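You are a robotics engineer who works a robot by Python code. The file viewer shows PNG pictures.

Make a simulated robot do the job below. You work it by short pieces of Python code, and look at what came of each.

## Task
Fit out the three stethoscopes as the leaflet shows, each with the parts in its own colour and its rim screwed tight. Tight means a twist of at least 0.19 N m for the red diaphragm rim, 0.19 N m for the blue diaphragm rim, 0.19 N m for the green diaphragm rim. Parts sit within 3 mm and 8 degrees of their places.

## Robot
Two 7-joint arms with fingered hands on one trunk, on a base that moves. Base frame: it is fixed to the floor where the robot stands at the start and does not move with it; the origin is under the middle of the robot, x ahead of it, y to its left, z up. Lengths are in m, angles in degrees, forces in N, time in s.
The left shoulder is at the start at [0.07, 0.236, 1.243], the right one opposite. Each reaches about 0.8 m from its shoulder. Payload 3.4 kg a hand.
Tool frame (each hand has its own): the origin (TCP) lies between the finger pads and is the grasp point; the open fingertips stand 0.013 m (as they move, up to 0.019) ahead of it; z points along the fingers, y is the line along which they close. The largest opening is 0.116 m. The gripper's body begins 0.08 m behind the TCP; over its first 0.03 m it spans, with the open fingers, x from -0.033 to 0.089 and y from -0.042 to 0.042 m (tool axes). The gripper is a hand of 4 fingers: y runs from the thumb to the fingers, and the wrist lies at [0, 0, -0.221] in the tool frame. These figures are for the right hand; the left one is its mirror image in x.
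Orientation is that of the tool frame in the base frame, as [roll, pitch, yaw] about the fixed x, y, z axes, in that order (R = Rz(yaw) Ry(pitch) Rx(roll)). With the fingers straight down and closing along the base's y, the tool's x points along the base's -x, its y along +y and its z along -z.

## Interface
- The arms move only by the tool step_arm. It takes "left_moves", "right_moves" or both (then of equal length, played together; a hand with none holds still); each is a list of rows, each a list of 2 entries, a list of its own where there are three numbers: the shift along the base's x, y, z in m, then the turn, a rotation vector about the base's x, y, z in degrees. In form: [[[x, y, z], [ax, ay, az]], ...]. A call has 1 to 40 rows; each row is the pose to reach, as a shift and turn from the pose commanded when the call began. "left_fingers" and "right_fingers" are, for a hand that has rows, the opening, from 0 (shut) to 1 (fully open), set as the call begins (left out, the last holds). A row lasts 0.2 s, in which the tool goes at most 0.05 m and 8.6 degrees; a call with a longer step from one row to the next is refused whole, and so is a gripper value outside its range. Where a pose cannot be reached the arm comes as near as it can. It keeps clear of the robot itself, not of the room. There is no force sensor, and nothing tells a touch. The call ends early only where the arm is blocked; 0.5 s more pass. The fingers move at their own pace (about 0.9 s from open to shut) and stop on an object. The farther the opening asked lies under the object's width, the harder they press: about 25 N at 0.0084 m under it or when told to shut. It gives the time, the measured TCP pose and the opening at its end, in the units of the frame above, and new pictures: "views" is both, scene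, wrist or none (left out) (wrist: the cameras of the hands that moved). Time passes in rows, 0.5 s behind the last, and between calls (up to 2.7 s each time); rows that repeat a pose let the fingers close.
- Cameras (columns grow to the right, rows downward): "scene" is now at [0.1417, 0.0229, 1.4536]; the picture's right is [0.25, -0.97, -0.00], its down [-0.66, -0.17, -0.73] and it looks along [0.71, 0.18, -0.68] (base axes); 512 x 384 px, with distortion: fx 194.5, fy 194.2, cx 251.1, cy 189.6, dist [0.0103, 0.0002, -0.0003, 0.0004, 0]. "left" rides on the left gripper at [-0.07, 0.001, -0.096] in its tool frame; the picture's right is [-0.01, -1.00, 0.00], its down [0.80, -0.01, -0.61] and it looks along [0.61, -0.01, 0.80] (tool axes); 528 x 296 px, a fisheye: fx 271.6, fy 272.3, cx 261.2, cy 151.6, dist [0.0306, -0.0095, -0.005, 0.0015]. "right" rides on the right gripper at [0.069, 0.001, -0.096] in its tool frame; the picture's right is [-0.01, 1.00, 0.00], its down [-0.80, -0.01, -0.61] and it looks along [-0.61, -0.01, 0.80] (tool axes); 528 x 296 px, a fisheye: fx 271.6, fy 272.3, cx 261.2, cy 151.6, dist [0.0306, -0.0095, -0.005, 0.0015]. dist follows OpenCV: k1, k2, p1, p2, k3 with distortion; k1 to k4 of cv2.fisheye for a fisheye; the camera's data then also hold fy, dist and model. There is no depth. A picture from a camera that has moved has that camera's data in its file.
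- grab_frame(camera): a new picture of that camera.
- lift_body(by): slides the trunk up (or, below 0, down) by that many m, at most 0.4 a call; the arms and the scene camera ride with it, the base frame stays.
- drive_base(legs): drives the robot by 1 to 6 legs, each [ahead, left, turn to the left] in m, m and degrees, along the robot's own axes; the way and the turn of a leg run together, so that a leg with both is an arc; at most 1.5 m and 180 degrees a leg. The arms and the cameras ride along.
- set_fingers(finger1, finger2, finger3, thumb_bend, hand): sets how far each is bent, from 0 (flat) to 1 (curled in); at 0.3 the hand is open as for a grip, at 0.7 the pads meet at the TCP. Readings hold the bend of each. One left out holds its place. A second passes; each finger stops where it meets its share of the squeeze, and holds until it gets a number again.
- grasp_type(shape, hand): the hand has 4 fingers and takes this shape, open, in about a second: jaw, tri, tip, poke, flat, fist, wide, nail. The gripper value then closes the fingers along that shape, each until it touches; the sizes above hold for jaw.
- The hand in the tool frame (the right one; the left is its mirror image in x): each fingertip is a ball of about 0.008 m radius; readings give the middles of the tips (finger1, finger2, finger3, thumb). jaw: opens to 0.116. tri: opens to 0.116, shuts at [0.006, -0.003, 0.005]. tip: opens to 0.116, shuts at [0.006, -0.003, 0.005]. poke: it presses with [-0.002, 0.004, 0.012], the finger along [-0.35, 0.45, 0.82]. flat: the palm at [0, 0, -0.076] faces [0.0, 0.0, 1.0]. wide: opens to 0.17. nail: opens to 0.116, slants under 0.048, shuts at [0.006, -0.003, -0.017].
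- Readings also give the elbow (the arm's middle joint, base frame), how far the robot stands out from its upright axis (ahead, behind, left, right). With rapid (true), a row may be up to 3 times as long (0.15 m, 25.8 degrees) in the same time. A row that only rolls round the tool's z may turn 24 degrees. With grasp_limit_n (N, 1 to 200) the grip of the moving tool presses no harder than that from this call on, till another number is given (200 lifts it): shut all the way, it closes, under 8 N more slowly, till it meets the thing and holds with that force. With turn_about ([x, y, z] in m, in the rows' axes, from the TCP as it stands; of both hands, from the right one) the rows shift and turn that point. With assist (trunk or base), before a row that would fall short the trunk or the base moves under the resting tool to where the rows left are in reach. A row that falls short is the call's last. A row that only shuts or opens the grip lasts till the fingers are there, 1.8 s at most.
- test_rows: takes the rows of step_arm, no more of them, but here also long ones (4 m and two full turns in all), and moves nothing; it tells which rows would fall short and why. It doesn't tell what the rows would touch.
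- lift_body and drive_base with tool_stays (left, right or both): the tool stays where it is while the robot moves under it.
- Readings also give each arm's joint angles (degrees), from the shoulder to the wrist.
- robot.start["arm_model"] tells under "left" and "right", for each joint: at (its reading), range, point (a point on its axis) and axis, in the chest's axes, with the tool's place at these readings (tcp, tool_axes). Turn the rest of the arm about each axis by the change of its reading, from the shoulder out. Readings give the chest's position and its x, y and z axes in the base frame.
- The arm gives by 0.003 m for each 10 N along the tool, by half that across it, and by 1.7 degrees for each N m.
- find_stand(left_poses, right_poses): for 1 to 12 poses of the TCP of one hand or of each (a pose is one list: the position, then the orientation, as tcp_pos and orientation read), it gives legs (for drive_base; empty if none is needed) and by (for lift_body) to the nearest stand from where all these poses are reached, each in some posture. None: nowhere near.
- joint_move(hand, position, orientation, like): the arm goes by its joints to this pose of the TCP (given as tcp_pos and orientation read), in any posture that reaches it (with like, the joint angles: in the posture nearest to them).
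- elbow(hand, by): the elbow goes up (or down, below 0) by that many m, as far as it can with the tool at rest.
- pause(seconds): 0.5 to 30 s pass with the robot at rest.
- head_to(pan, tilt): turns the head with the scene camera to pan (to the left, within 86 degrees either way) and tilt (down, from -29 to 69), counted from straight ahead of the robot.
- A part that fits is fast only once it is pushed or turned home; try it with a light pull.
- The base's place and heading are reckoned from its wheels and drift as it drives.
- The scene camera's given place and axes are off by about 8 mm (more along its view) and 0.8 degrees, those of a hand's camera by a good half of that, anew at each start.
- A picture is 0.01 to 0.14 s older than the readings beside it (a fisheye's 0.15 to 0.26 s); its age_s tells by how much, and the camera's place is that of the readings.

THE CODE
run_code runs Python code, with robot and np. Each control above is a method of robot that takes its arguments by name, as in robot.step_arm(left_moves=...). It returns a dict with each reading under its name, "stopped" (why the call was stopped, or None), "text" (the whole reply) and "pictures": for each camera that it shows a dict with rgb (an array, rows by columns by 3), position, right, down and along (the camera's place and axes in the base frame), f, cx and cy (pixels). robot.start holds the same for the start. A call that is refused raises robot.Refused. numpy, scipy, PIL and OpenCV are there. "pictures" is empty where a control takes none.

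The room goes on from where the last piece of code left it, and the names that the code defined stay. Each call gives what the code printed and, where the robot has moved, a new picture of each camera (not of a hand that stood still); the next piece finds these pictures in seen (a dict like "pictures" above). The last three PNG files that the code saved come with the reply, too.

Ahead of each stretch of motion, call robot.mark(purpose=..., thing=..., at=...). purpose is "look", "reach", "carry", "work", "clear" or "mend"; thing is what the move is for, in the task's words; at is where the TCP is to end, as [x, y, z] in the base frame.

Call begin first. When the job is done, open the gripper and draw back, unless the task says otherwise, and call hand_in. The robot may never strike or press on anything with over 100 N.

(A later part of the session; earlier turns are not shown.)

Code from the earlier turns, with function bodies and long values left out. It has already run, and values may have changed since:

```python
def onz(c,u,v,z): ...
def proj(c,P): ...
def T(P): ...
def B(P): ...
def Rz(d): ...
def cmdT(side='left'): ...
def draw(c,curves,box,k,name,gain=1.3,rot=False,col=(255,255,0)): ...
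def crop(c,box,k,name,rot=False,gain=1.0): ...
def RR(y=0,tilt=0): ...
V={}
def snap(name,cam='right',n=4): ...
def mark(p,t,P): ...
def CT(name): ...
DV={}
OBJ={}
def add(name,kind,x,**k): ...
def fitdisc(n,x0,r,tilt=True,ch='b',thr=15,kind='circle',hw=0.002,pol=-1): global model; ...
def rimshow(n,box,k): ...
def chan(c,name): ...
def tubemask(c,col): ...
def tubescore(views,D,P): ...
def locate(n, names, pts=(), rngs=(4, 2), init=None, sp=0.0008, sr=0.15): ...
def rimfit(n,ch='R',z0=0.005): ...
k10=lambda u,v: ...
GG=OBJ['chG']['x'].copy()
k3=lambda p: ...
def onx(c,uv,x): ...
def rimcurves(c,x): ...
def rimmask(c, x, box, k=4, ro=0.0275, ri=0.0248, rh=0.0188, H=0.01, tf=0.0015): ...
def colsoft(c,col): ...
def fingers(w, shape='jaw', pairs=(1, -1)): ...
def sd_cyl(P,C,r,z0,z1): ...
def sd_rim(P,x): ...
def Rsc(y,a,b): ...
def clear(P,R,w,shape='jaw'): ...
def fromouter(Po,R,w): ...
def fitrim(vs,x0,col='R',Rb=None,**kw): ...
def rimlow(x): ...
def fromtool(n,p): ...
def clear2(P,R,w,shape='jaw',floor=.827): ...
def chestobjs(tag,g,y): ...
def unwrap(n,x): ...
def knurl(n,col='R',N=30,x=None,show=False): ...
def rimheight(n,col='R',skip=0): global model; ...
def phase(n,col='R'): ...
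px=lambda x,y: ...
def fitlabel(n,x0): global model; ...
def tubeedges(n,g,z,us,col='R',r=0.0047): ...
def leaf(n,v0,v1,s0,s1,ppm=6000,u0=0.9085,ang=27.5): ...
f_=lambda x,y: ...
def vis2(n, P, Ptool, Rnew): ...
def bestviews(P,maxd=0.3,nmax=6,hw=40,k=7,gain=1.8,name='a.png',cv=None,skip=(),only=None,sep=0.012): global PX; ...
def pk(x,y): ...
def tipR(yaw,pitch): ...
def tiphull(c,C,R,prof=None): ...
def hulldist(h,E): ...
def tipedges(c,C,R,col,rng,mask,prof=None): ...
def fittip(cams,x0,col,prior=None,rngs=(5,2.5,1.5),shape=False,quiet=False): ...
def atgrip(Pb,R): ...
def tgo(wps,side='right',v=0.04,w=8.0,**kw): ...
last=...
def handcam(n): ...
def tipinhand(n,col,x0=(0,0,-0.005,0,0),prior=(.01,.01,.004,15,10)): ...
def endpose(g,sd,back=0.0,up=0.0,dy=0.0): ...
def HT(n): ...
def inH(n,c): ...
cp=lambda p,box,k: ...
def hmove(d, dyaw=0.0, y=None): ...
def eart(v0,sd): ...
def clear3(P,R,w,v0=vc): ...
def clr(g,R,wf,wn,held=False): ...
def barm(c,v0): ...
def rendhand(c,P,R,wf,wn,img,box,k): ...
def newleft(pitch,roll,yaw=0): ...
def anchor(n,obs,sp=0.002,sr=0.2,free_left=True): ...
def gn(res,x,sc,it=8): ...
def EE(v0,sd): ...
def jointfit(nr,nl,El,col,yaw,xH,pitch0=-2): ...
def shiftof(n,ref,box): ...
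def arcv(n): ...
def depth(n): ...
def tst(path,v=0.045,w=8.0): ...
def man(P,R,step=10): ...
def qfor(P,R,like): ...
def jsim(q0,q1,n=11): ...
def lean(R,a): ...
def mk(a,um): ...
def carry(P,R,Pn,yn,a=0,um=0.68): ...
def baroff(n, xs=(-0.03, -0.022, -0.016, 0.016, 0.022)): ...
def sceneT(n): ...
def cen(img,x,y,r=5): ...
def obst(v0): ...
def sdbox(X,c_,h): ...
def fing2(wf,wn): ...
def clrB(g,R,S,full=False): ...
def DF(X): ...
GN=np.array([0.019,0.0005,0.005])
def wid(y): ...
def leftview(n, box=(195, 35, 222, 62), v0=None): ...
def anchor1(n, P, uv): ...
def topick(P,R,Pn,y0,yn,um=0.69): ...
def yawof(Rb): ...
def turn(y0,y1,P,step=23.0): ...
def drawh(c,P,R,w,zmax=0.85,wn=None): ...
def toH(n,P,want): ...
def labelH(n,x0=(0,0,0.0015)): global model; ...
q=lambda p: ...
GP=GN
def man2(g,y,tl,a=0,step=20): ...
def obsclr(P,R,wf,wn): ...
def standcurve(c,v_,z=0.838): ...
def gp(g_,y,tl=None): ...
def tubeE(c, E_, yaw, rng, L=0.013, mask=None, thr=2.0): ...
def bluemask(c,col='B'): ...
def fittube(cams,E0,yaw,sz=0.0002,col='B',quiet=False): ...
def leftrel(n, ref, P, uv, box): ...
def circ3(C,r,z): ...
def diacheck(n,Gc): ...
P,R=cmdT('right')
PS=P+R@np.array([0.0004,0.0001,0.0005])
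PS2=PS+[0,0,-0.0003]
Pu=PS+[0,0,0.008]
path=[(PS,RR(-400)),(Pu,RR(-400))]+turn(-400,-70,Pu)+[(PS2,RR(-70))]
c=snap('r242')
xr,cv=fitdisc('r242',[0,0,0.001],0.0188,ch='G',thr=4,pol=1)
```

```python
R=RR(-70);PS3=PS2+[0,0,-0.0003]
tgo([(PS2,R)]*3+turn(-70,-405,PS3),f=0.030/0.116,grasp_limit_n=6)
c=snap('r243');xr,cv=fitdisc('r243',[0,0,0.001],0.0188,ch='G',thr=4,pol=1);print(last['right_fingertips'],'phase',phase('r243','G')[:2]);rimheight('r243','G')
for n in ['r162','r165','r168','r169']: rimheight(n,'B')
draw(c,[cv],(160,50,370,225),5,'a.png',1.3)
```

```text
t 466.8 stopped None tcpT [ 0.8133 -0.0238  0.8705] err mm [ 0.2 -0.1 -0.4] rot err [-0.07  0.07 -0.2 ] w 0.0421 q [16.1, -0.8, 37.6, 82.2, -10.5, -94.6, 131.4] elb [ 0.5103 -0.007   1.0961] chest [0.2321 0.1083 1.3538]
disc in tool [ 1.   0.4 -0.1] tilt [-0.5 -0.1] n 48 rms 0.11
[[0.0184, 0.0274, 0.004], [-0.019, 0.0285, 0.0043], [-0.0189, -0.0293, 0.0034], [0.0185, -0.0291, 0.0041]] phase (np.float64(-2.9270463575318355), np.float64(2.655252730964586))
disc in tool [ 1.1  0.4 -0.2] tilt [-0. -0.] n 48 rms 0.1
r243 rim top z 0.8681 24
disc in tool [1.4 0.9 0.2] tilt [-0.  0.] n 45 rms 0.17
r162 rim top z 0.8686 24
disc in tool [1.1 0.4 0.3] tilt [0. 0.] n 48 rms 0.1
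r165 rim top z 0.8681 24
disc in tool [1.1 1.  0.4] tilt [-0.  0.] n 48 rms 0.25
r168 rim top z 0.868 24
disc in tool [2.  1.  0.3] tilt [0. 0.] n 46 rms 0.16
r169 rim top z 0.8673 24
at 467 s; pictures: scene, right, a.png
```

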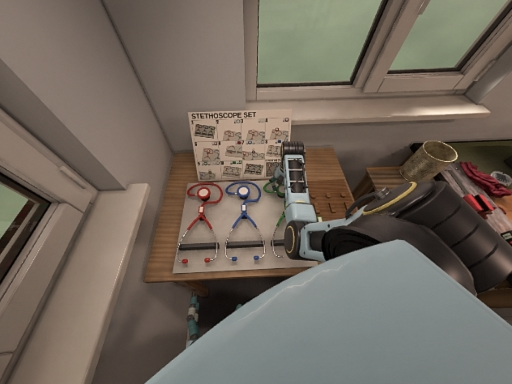

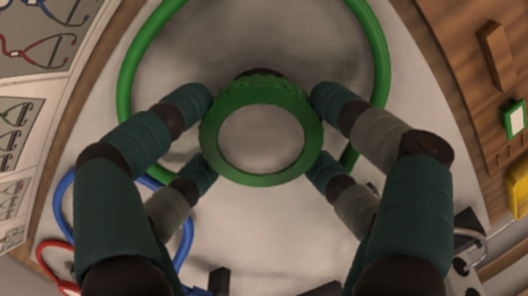

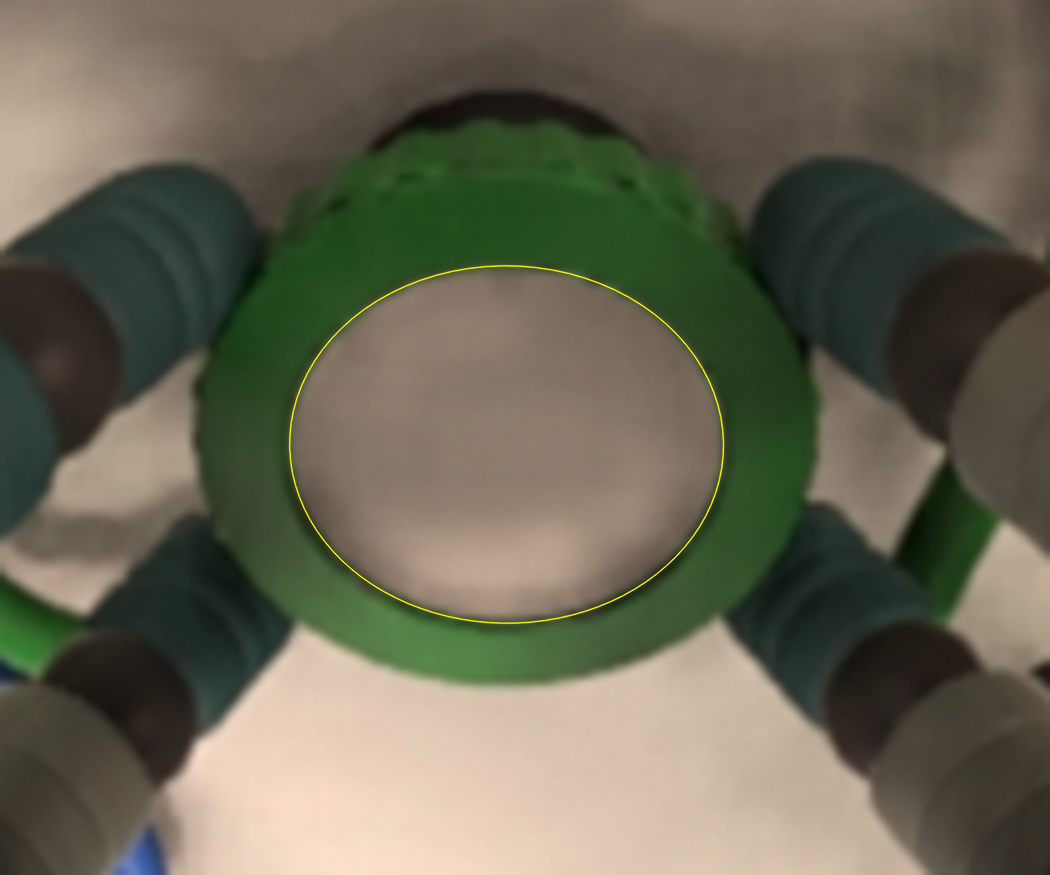

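```python
PS4=PS3+[0,0,-0.0001];Pu=PS3+[0,0,0.008]
tgo([(PS3,RR(-405)),(Pu,RR(-405))]+turn(-405,-248,Pu)+[(PS4,RR(-248))],f=0.049/0.116,grasp_limit_n=10)
c=snap('r244');xr,cv=fitdisc('r244',[0,0,0.001],0.0188,ch='G',thr=4,pol=1);print('phase',phase('r244','G')[:2])
if np.linalg.norm(xr[:2]-[0.0007,0.0006])<0.0015:
    tgo([(PS4,RR(-248))]*3+turn(-248,-317,PS4)+turn(-317,-342,PS4,step=9),f=0.030/0.116,grasp_limit_n=6)
    c=snap('r245');xr,cv=fitdisc('r245',[0,0,0.001],0.0188,ch='G',thr=4,pol=1);print(last['right_fingertips'],'phase',phase('r245','G')[:2]);rimheight('r245','G')
draw(c,[cv],(160,50,370,225),5,'a.png',1.3)
for n in ['r165','r167','r168','r169']: print(n,round(yawof(V[n]['read'][1])-yawof(V[n]['cmd'][1]),2))
```

```text
t 469.8 stopped None tcpT [ 0.8133 -0.0236  0.8709] err mm [0.1 0.1 0.1] rot err [-0.28 -0.11 -0.1 ] w 0.0486 q [4.1, 29.1, 5.3, 82.4, 28.2, -89.8, 3.1] elb [ 0.5303 -0.1385  1.1207] chest [0.2312 0.1097 1.3536]
disc in tool [0.6 0.7 0.4] tilt [ 0.1 -0.6] n 47 rms 0.14
phase (np.float64(-2.116845748397741), np.float64(3.267741614329526))
t 472.5 stopped None tcpT [ 0.8133 -0.0235  0.871 ] err mm [0.1 0.2 0.2] rot err [0.  0.  0.6] w 0.0413 q [9.5, 10.4, 24.2, 82.1, 5.5, -95.0, 79.5] elb [ 0.5105 -0.0652  1.0931] chest [0.2307 0.1098 1.3536]
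disc in tool [ 1.7  1.  -0.1] tilt [-0.1  0.2] n 46 rms 0.2
[[0.0197, 0.0288, 0.005], [-0.0195, 0.0298, 0.0054], [-0.019, -0.0274, 0.0044], [0.0183, -0.0287, 0.0037]] phase (np.float64(-4.707891891912419), np.float64(2.3426803522322053))
disc in tool [1.6 1.  0. ] tilt [-0.  0.] n 46 rms 0.2
r245 rim top z 0.8674 24
r165 -0.1
r167 0.1
r168 0.6
r169 0.7
at 473 s; pictures: scene, right, a.png
```

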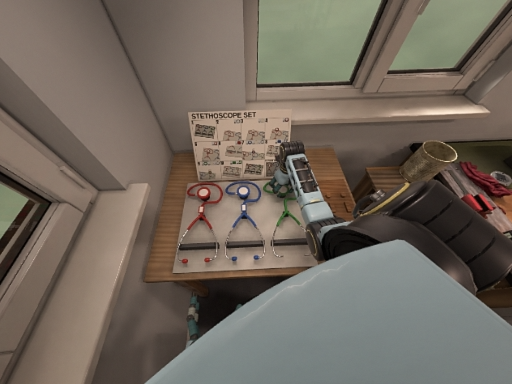

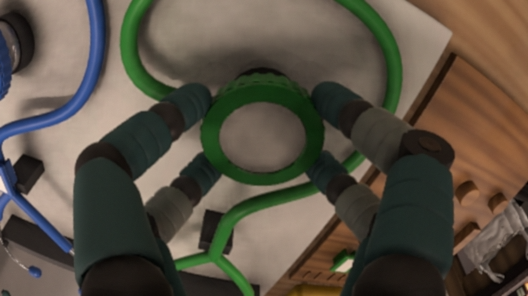

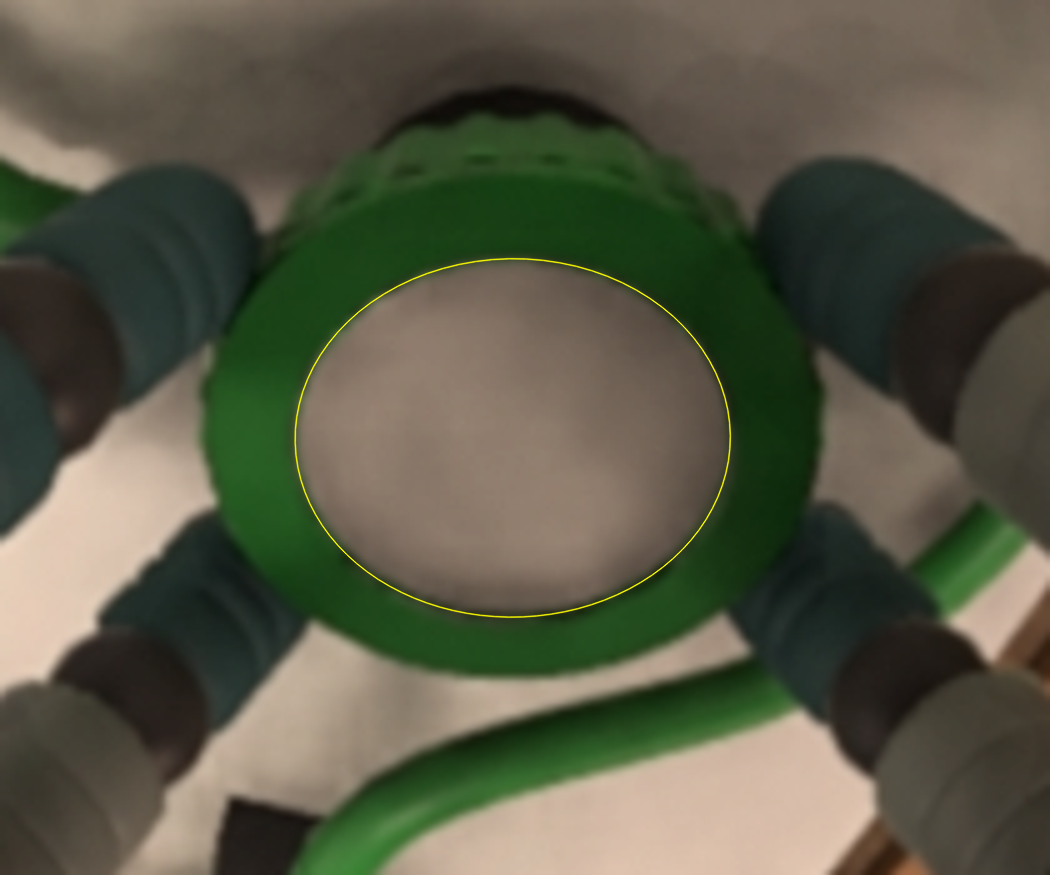

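```python
mark('work','green rim',PS4)
tgo(turn(-342,-358,PS4,step=6))
c=snap('r246');xr,cv=fitdisc('r246',[0,0,0.001],0.0188,ch='G',thr=4,pol=1);print(last['right_fingertips'],'phase',phase('r246','G')[:2]);rimheight('r246','G')
for i in range(170,179):
    n='r%d'%i;Pc,Rc=T(V[n]['cmd'][0]),Rz(-14.5)@V[n]['cmd'][1];print(n,np.round(Pc+Rc@GN,4),np.round(V[n]['tips'][:,1],4))
```

```text
t 473.9 stopped None tcpT [ 0.8136 -0.0233  0.8708] err mm [ 0.4  0.3 -0. ] rot err [0.1 0.1 0.7] w 0.0412 q [11.1, 7.3, 27.8, 82.0, 1.4, -95.3, 92.1] elb [ 0.5097 -0.0466  1.0962] chest [0.2314 0.1098 1.3536]
disc in tool [ 1.4  1.  -0.6] tilt [-0.2 -0. ] n 48 rms 0.2
[[0.0185, 0.0277, 0.0048], [-0.0195, 0.0298, 0.0054], [-0.0198, -0.0274, 0.0043], [0.0183, -0.0287, 0.0037]] phase (np.float64(2.74446077324779), np.float64(2.206251945636529))
disc in tool [ 1.4  1.  -0.7] tilt [-0. -0.] n 48 rms 0.21
r246 rim top z 0.8671 24
r170 [ 0.6842 -0.2854  0.858 ] [ 0.0326  0.0332 -0.0332 -0.0327]
r171 [ 0.684  -0.2858  0.8397] [ 0.0218  0.0217 -0.022  -0.0218]
r172 [ 0.6837 -0.2869  0.8398] [ 0.0162  0.012  -0.0119 -0.0181]
r173 [ 0.6837 -0.2869  0.8578] [ 0.0162  0.0111 -0.0119 -0.0181]
r174 [0.7298 0.144  0.8902] [ 0.0162  0.0111 -0.0119 -0.0181]
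r175 [0.7271 0.1427 0.8777] [ 0.0162  0.0111 -0.0119 -0.0181]
r176 [0.7283 0.1433 0.8715] [ 0.0163  0.006  -0.0051 -0.0159]
r177 [0.7283 0.1433 0.879 ] [ 0.0168  0.0077 -0.0055 -0.0179]
r178 [0.7283 0.1433 0.879 ] [ 0.0168  0.0077 -0.0055 -0.0179]
at 474 s; pictures: scene, right
```

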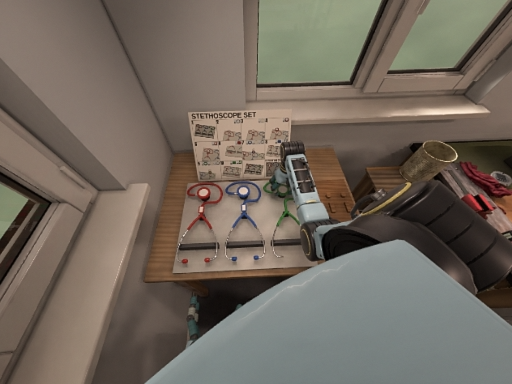

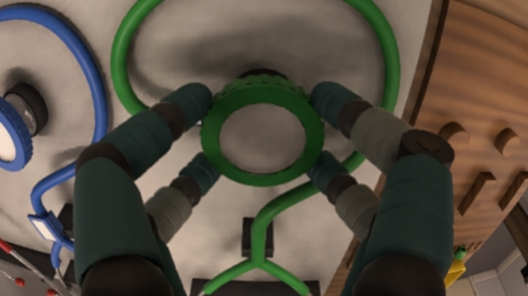

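```python
TL=-28;P,R=cmdT('right');gh=np.array([0.6793,-0.1595,0.858])
clearp=[(P,R),(P+[0,0,0.008],R),(P+[-0.002,-0.002,0.030],R,0.022)]
path=[(np.array([0.785,-0.065,0.912]),Rsc(1,0,-7)),(np.array([0.725,-0.125,0.908]),Rsc(0,0,-19)),gp(gh+[0.012,0.006,0.022],0,-27),gp(gh+[0.001,0,0.006],0),gp(gh,0)]
print(tst(clearp+path));man2(gh,0,-28)
R_=Rsc(0,0,-28);print(obsclr(atgrip([0.6793,-0.1595,0.8397],R_),R_,0.028,0.028))
for n in ['r170','r171','r172','r173','r174','r175','r176']: 
    x_,cv=labelH(n,{'r170':(0,0,-0.017)}.get(n,(0,0,0.0015)))
crop(V['r171'],(170,40,360,200),5,'a.png',gain=1.3);crop(V['r174'],(120,0,400,200),4,'b.png',gain=1.3);crop(V['r175'],(120,0,400,200),4,'c.png',gain=1.3)
```

```text
(12, 'every row is in reach')
[ 0.679 -0.16   0.858] 0 -28
  ph -140 [  86.   77. -146.   84.  118.  -56.  111.] margin 1 elbow [ 0.62 -0.23  1.33]
  ph -120 [  9.  81. -56.  84. 100. -68. 116.] margin 47 elbow [ 0.59 -0.26  1.29]
  ph -100 [-20.  69. -13.  84.  84. -80. 117.] margin 35 elbow [ 0.55 -0.27  1.25]
  ph -80 [-23.  55.   4.  84.  69. -93. 114.] margin 22 elbow [ 0.51 -0.26  1.2 ]
  ph -60 [ -19.   41.   16.   84.   53. -104.  107.] margin 11 elbow [ 0.48 -0.23  1.15]
  ph -40 [ -13.   28.   26.   84.   34. -113.   98.] margin 2 elbow [ 0.47 -0.18  1.12]
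  ph 20 [  16.   -2.   64.   84.  -30. -114.   57.] margin 1 elbow [ 0.5  -0.01  1.1 ]
  ph 40 [  30.   -6.   79.   84.  -49. -106.   47.] margin 9 elbow [0.53 0.03 1.12]
  ph 60 [ 44.  -7.  95.  84. -66. -95.  40.] margin 16 elbow [0.57 0.06 1.15]
  ph 80 [ 57.  -4. 111.  84. -82. -83.  36.] margin 19 elbow [0.61 0.07 1.2 ]
  ph 100 [ 70.   3. 125.  84. -97. -70.  36.] margin 22 elbow [0.65 0.06 1.25]
  ph 120 [  80.   12.  138.   84. -114.  -58.   40.] margin 9 elbow [0.67 0.03 1.29]
{'ear': (39.8, (-1, -1)), 'bar': (52.7, (-1, -1)), 'tray': (38.7, (-1, 1)), 'board': (2.2, (1, 1)), 'stand': (26.5, (1, 1)), 'tagG': (4.5, (1, 1))}
r170 label in H [ -3.   -0.  -19.3] rot [-0.6  0.8  0.4] n 28
r171 label in H [-3.8 -0.8 -0.4] rot [-0.  -0.2  0.5] n 28
r172 label in H [-1.4  0.5 -0.2] rot [0.5 0.5 0.2] n 28
r173 label in H [-1.5  0.3 -0.3] rot [1.3 0.8 0.4] n 28
r174 label in H [-0.3  0.3  0. ] rot [0.3 1.1 0.2] n 28
r175 label in H [-0.3  0.4  0.2] rot [1.6 1.2 0.2] n 28
r176 label in H [-0.6  0.3  1.1] rot [1.6 0.7 0.4] n 28
at 474 s; pictures: scene, a.png, b.png, c.png
```

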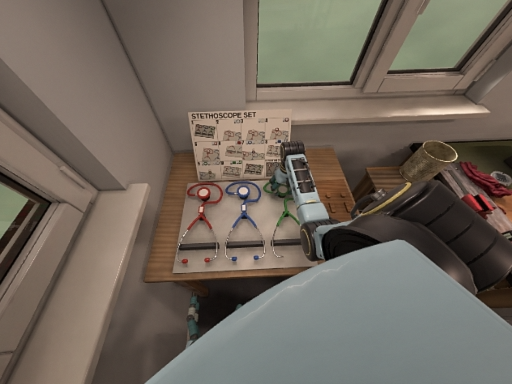

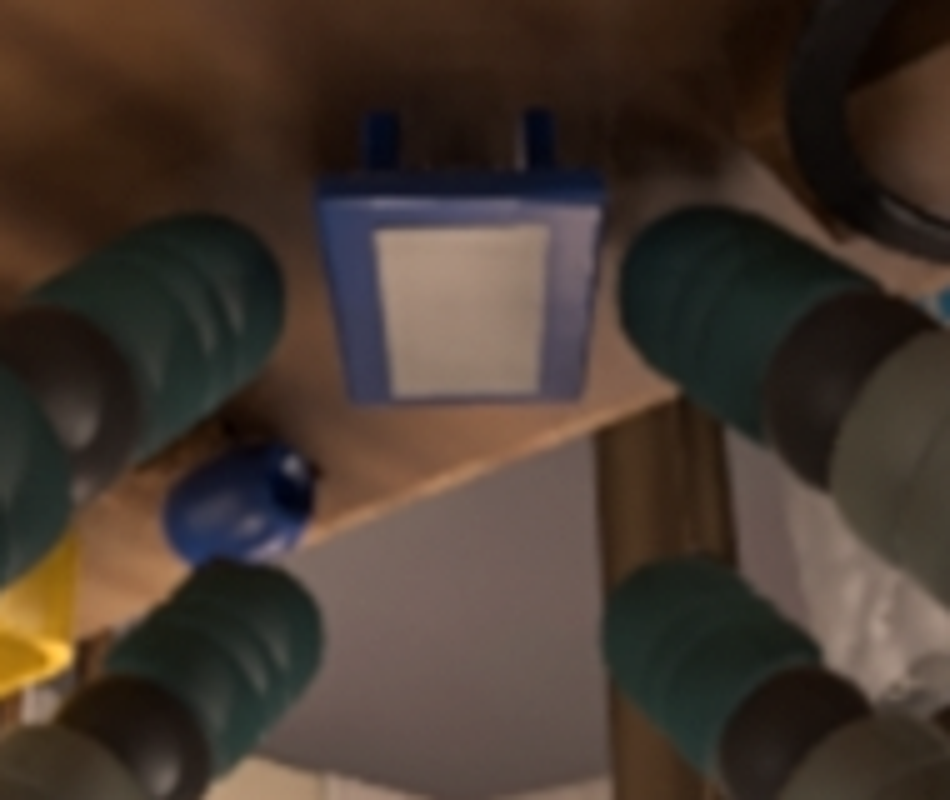

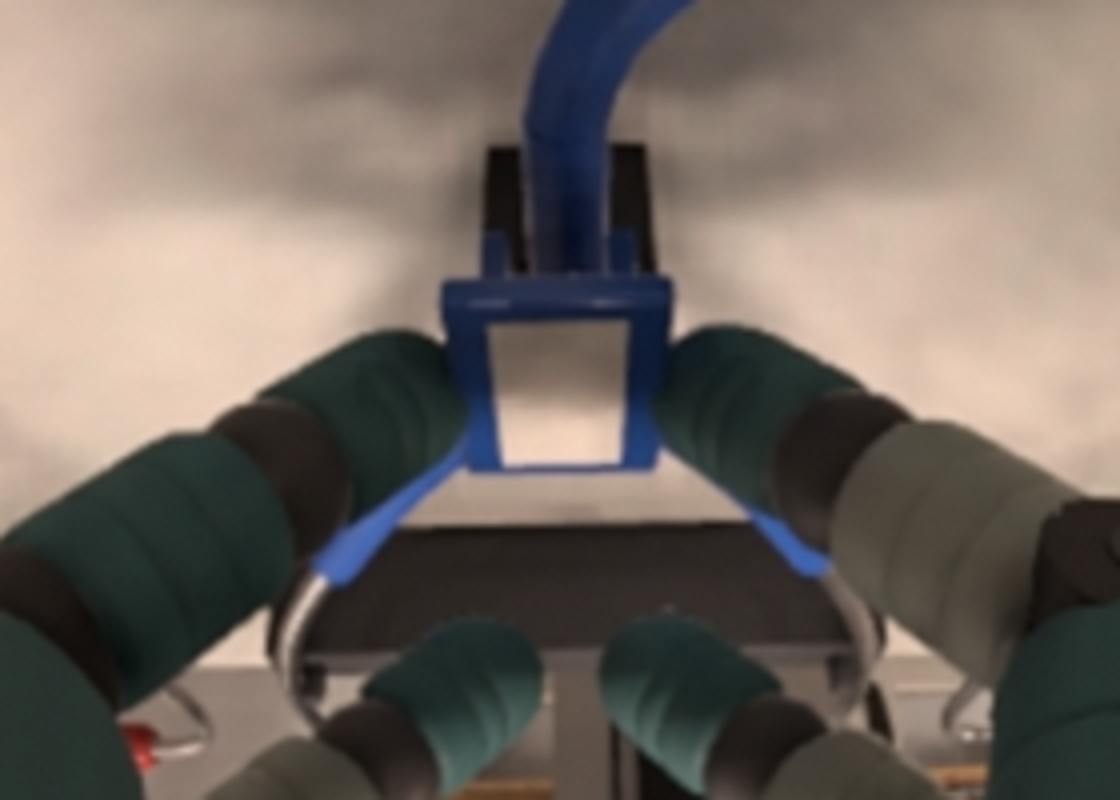

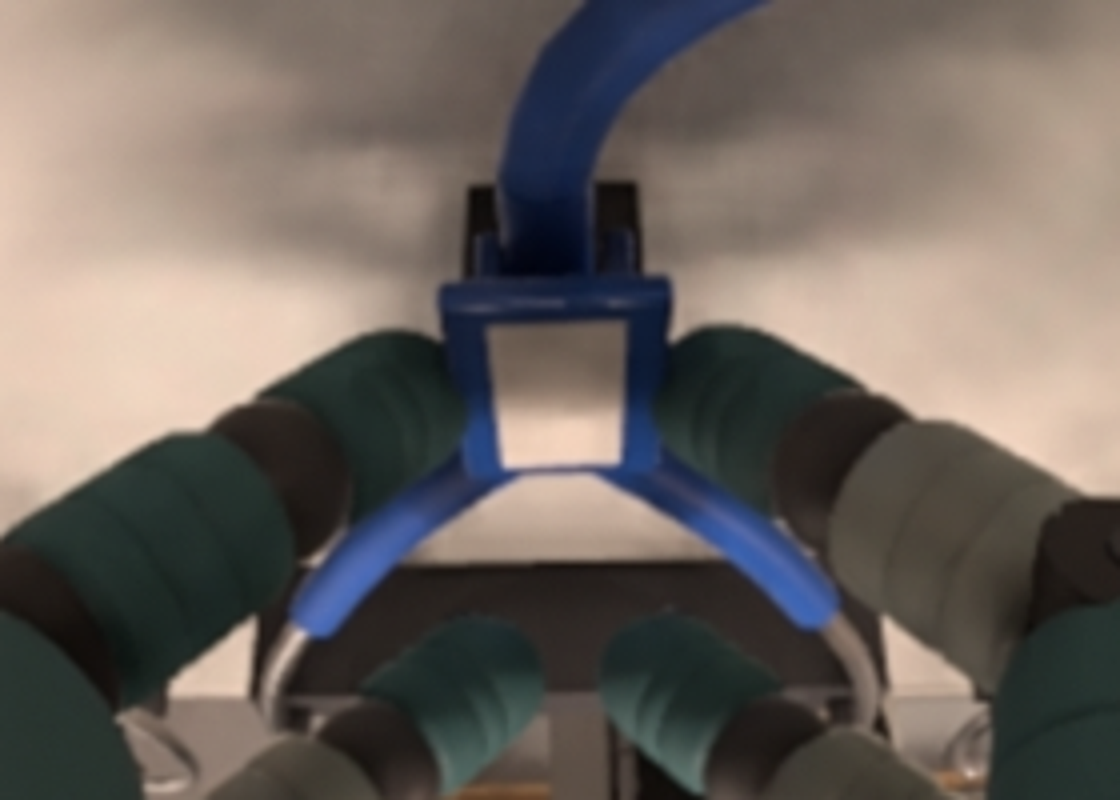

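```python
mark('clear','green rim',clearp[-1][0])
tgo(clearp,f=0.049/0.116,grasp_limit_n=10,quiet=True)
c=snap('r247');crop(c,(0,0,528,296),2,'b.png',gain=1.3)
mark('reach','green tag',path[-1][0])
tgo(path,v=0.045,ease=1,f=0.028/0.116)
c=snap('r248');x_,cv=labelH('r248',(0,0,-0.017));RH,pH=HT('r248');print(pH,RH.T@(OBJ['tagG']['x'][:3]-pH))
draw(handcam('r248'),[cv],(170,0,360,170),5,'a.png',1.3)
```

```text
t 478.3 stopped None tcpT [ 0.6629 -0.1589  0.8708] err mm [-2.   0.1 -0.5] rot err [ 0.18  0.1  -0.09] w 0.0279 q [-16.6, 33.3, 21.8, 84.7, 43.0, -109.2, 102.6] elb [ 0.472  -0.2047  1.1315] chest [0.231  0.1069 1.3537]
r248 label in H [ -2.2   1.4 -18.2] rot [ 1.1 -0.4 -3.5] n 28
[ 0.6789 -0.159   0.8586] [ 0.0005 -0.0006 -0.0179]
at 478 s; pictures: scene, right, b.png, a.png
```

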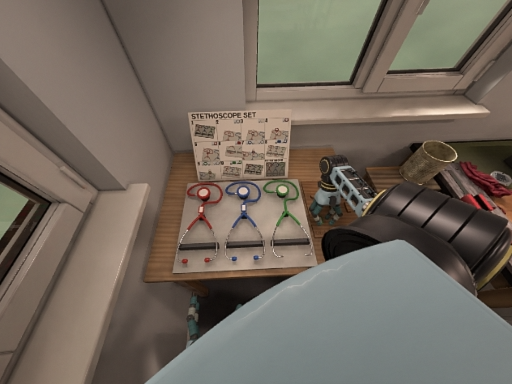

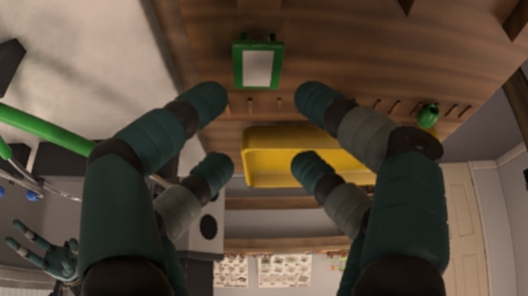

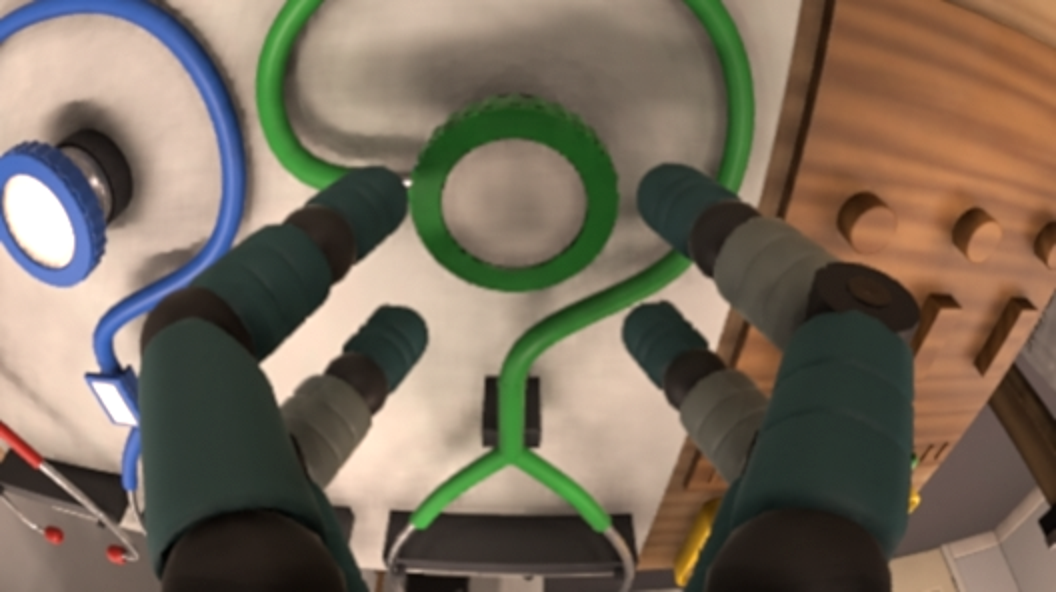

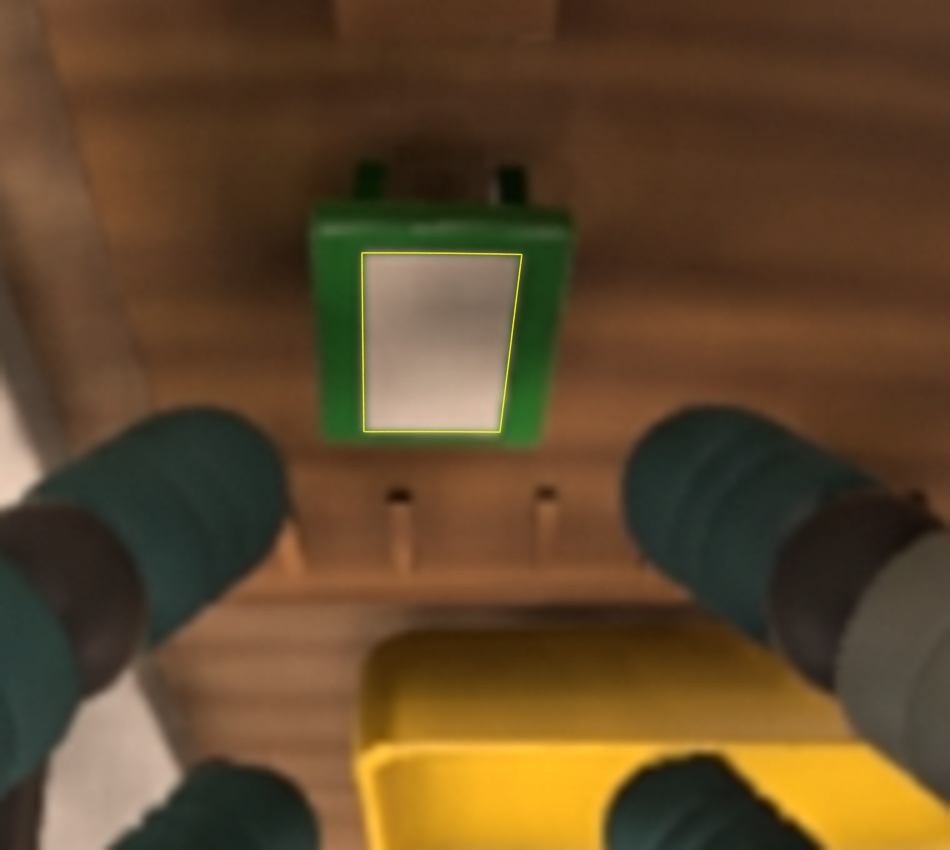

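```python
Pd,Rd=hmove([0.0005,0.0014,-0.0177],dyaw=-3.5);P,R=cmdT('right')
mark('reach','green tag',Pd)
tgo([(P+(Pd-P)*[1,1,0.55],Rd),(Pd,Rd)],v=0.012,ease=1)
c=snap('r249');x_,cv=labelH('r249',(-0.0027,0,-0.0005));print(last['right_fingertips'],HT('r249')[1])
draw(handcam('r249'),[cv],(170,40,360,200),5,'a.png',1.3)
```

```text
t 479.4 stopped None tcpT [ 0.6649 -0.1551  0.853 ] err mm [-0.5  1.6 -0.6] rot err [ 0.28  0.28 -0.24] w 0.0279 q [-15.9, 34.7, 19.0, 80.6, 46.0, -105.0, 105.6] elb [ 0.4799 -0.206   1.1363] chest [0.2311 0.108  1.354 ]
r249 label in H [-3.  -1.1 -1.2] rot [0.6 0.2 0. ] n 28
[[0.0193, 0.0217, 0.0032], [-0.019, 0.0223, 0.004], [-0.0194, -0.0215, 0.0039], [0.0188, -0.0221, 0.0048]] [ 0.681  -0.1569  0.8403]
at 479 s; pictures: scene, right, a.png
```

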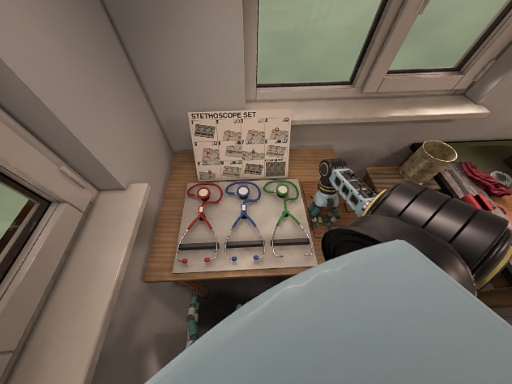

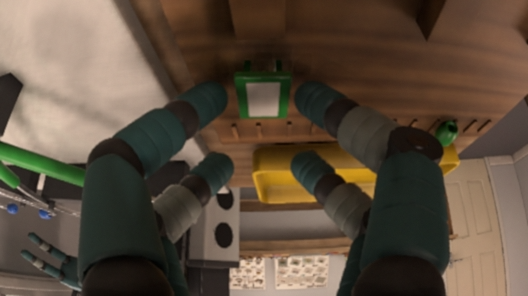

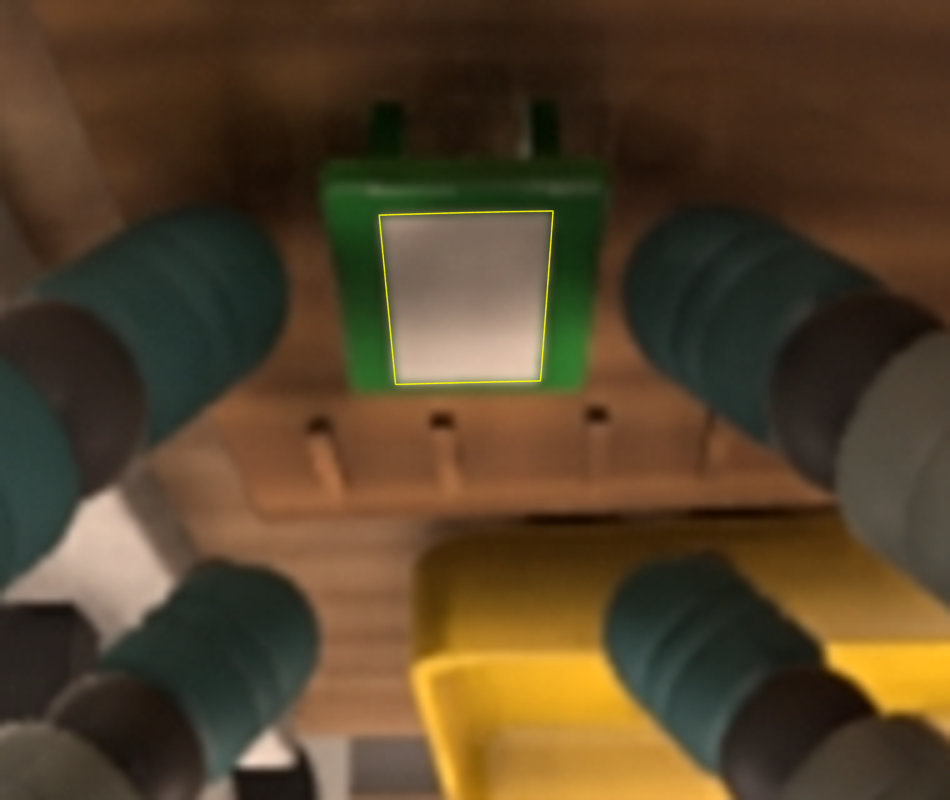

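```python
Pd,Rd=hmove([-0.0004,-0.0012,-0.0008])
tgo([(Pd,Rd)]*4,f=0.016/0.116,grasp_limit_n=4)
c=snap('r250');x_,cv=labelH('r250',(-0.002,0,-0.0005));print(last['right_fingertips'],HT('r250')[1])
draw(handcam('r250'),[cv],(170,40,360,200),5,'a.png',1.3)
# the green tube's landmarks from the picture taken above the rim
c=CT('r247');add('rimGreen','circle',[GG[0],GG[1],0.8695,0.0188],ch='G',thr=4,pol=1);locate('r247',['rimGreen']);c=CT('r247')
print('crotch',onz(c,512/2-.25,465/2-.25,0.8675),'sleeves',onz(c,417/2-.25,525/2-.25,0.8675),onz(c,606/2-.25,528/2-.25,0.8675),'tube',onz(c,513/2-.25,385/2-.25,0.8675),onz(c,511/2-.25,440/2-.25,0.8675))
crop(c,(190,160,330,280),7,'b.png',gain=1.2)
```

```text
t 480.5 stopped None tcpT [ 0.6645 -0.1586  0.8524] err mm [-0.4 -0.7 -0.4] rot err [ 0.28  0.18 -0.24] w 0.0168 q [-16.1, 34.7, 19.1, 80.4, 46.0, -104.8, 105.4] elb [ 0.4822 -0.207   1.1364] chest [0.2312 0.108  1.354 ]
r250 label in H [-3.6 -0.6  0.7] rot [1.2 0.3 0.4] n 28
[[0.019, 0.0164, 0.0048], [-0.0193, 0.0122, 0.0036], [-0.0192, -0.012, 0.0038], [0.0182, -0.0178, 0.0044]] [ 0.6789 -0.159   0.8389]
r247 dv [-0.6  0.  -2.1] [ 0.02 -0.08 -0.  ] {'rimGreen': 48}
crotch [ 0.7016 -0.0242  0.8675] sleeves [0.65   0.02   0.8675] [ 0.6498 -0.0686  0.8675] tube [ 0.7472 -0.0242  0.8675] [ 0.7176 -0.0237  0.8675]
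at 481 s; pictures: scene, right, a.png, b.png
```

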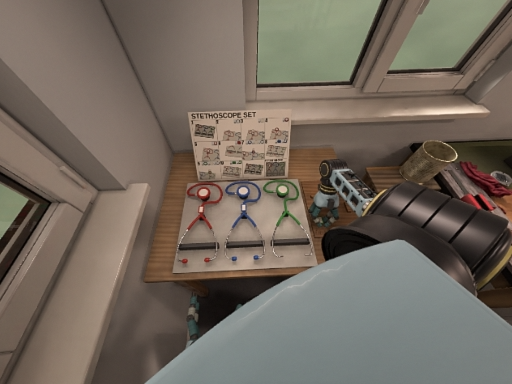

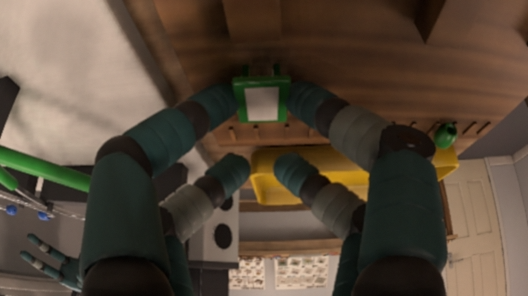

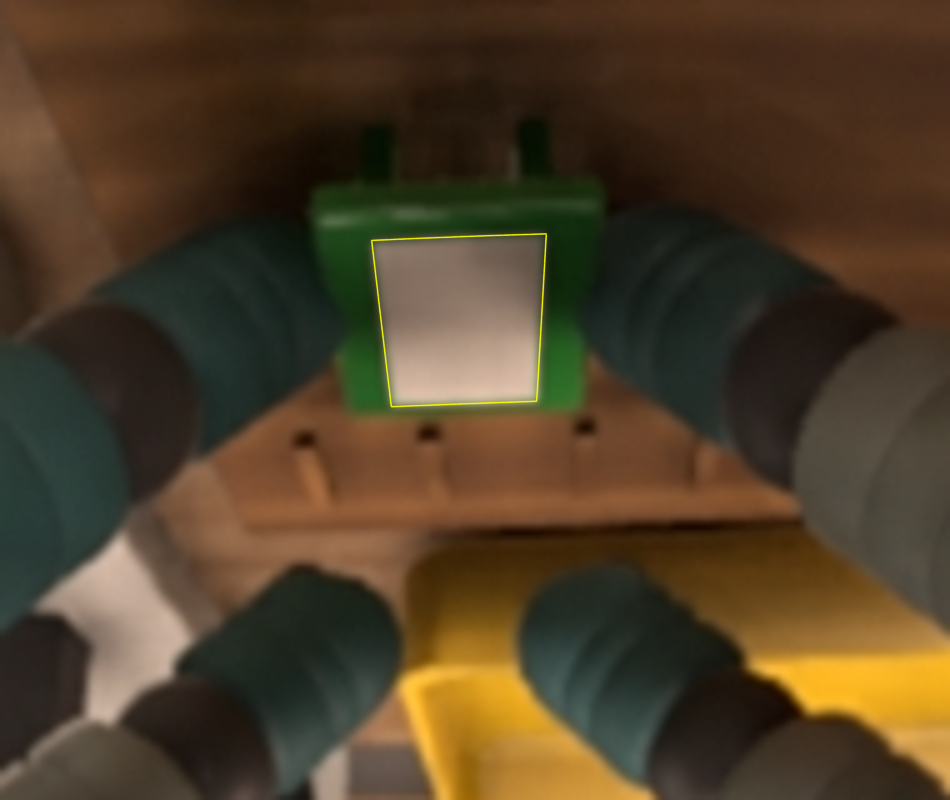

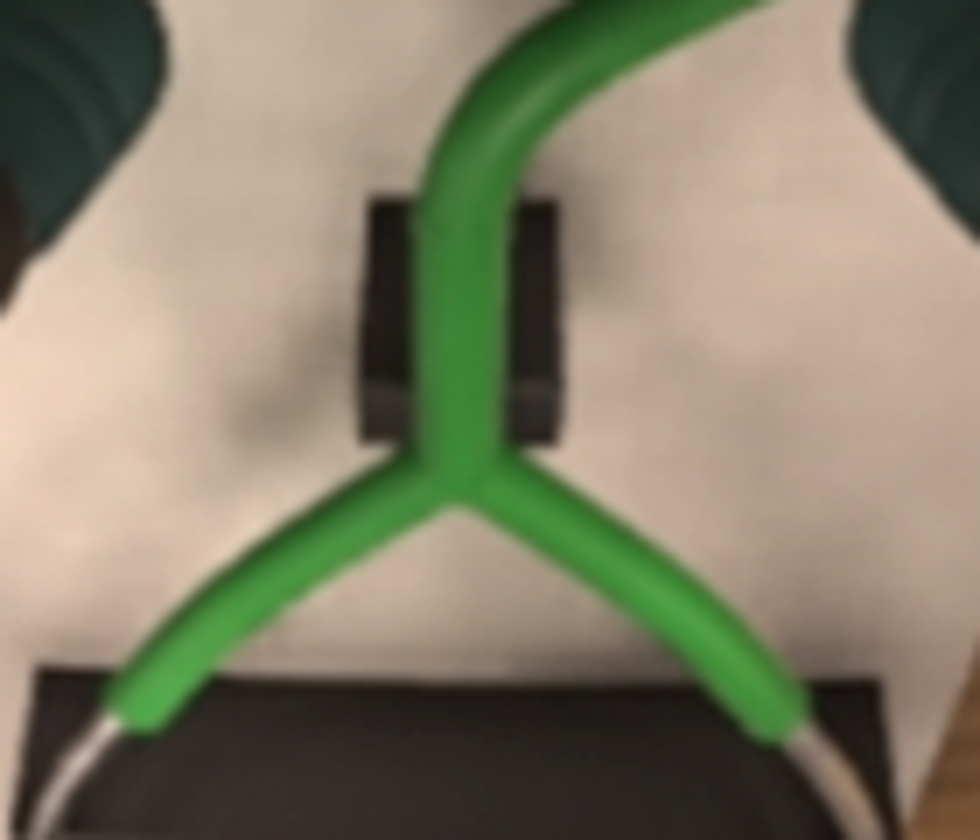

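```python
P,R=cmdT('right');g=P+R@GP;gh=np.array([0.7315,-0.0237,0.8895])
path=[(P+[0,0,0.007],R),(P+[0,0.002,0.022],R),gp([0.688,-0.135,0.888],-3),gp([0.708,-0.085,0.901],-1.5),gp([0.727,-0.038,0.899],-0.4),gp(gh+[0,-0.002,0.004],-0.4),gp(gh,-0.4)]
mark('carry','green tag',path[-1][0])
tgo(path,v=0.04,ease=1)
c=snap('r251');x_,cv=labelH('r251',(-0.003,0,0.0005));print(last['right_fingertips'],HT('r251')[1])
c=CT('r251');VGT=-0.0240
draw(c,[proj(c,np.array([[u_,VGT+s_*0.0044,0.8675] for u_ in np.linspace(0.711,0.751,9)])) for s_ in (1,-1)]+[proj(c,np.array([0.649,VGT+s_*0.0435,0.8675])) for s_ in (1,-1)],(120,0,400,200),4,'a.png',1.3)
print(DV.get('r174'),DV.get('r175'),DV.get('r176'))
c=CT('r174');draw(c,[proj(c,np.array([[u_,0.1443+s_*0.0044,0.8675] for u_ in np.linspace(0.711,0.751,9)])) for s_ in (1,-1)]+[proj(c,np.array([0.649,0.1443+s_*0.0435,0.8675])) for s_ in (1,-1)],(120,0,400,200),4,'b.png',1.3)
```

```text
t 483.1 stopped None tcpT [ 0.7163 -0.0225  0.9026] err mm [-0.8  0.6 -0.2] rot err [0.  0.1 0.1] w 0.0162 q [8.0, 46.7, -15.0, 80.6, 64.9, -103.2, 127.6] elb [ 0.5701 -0.1811  1.1676] chest [0.232  0.109  1.3562]
r251 label in H [-3.6 -0.7  0. ] rot [ 1.7 -0.5  0.4] n 28
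[[0.0187, 0.0178, 0.0043], [-0.0194, 0.0133, 0.0034], [-0.0191, -0.014, 0.0036], [0.0182, -0.0178, 0.0044]] [ 0.7315 -0.0232  0.8887]
[ 0.0021 -0.0014 -0.0007  0.0014 -0.0014 -0.0058] None None
at 483 s; pictures: scene, right, a.png, b.png
```

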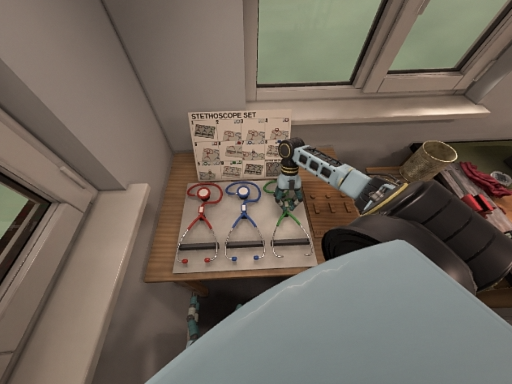

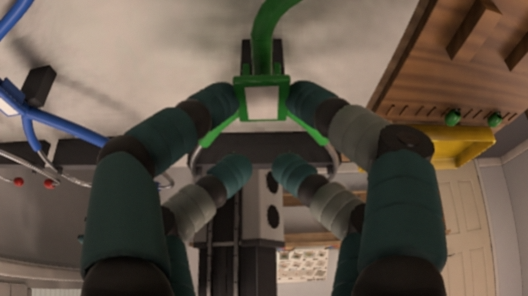

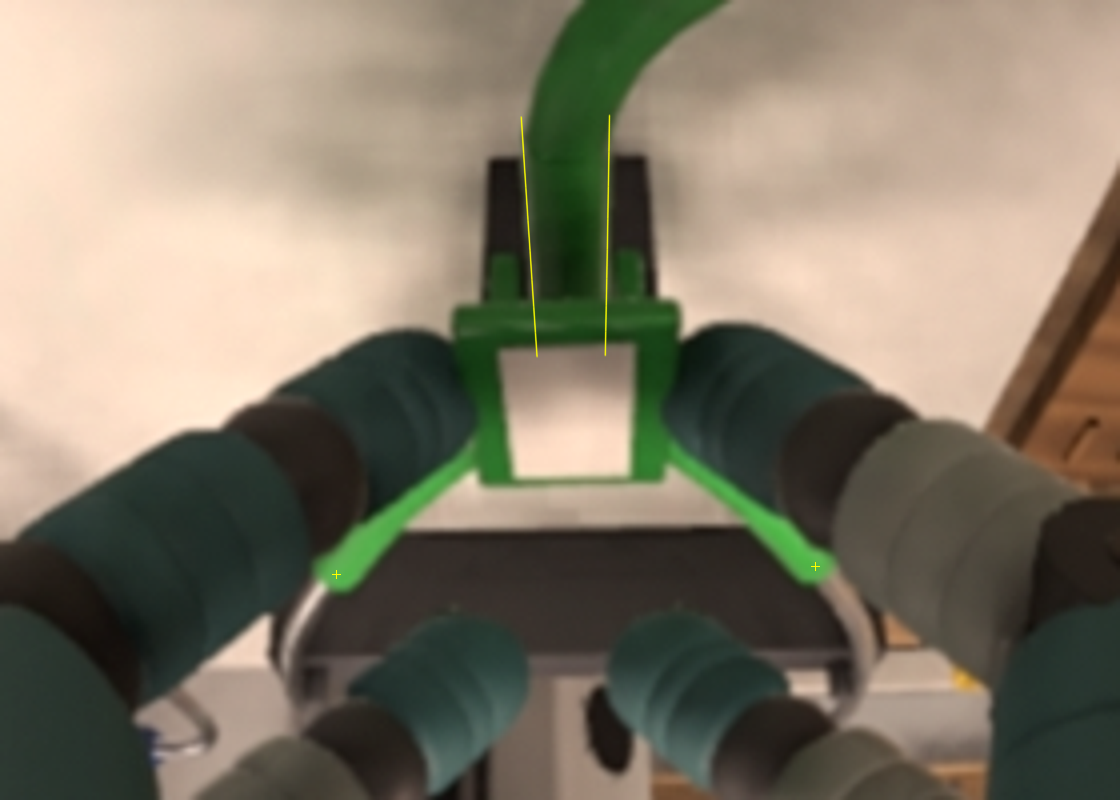

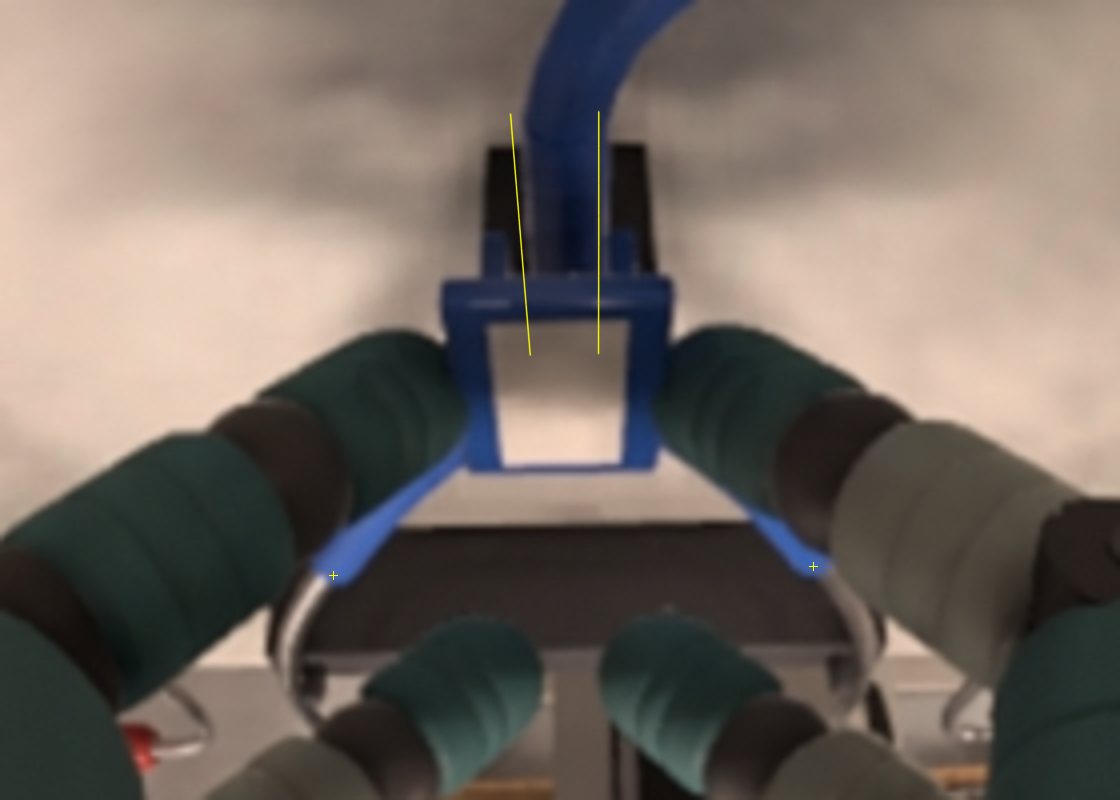

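```python
Pd,Rd=hmove([0.0003,-0.0001,-0.0122]);P,R=cmdT('right')
mark('carry','green tag',Pd)
tgo([(Pd,Rd)],v=0.005,ease=1)
c=snap('r252');x_,cv=labelH('r252',(-0.003,0,0.0005));print(last['right_fingertips'],HT('r252')[1])
c=CT('r252')
draw(c,[proj(c,np.array([0.649,VGT+s_*0.0435,0.8675])) for s_ in (1,-1)],(120,0,400,200),4,'a.png',1.3)
crop(V['r252'],(220,30,300,100),12,'b.png',gain=1.8)
```

```text
t 484.5 stopped None tcpT [ 0.717  -0.0219  0.8912] err mm [-0.4  1.3  0.6] rot err [0.09 0.1  0.05] w 0.0171 q [8.5, 45.7, -15.9, 78.2, 63.8, -101.8, 126.3] elb [ 0.5701 -0.1763  1.1647] chest [0.232  0.1089 1.3562]
r252 label in H [-3.6 -0.9  0.1] rot [ 1.2 -0.2  0.5] n 28
[[0.0187, 0.0178, 0.0043], [-0.0188, 0.0143, 0.0032], [-0.0188, -0.0163, 0.0042], [0.0182, -0.0178, 0.0044]] [ 0.7321 -0.022   0.8771]
at 484 s; pictures: scene, right, a.png, b.png
```

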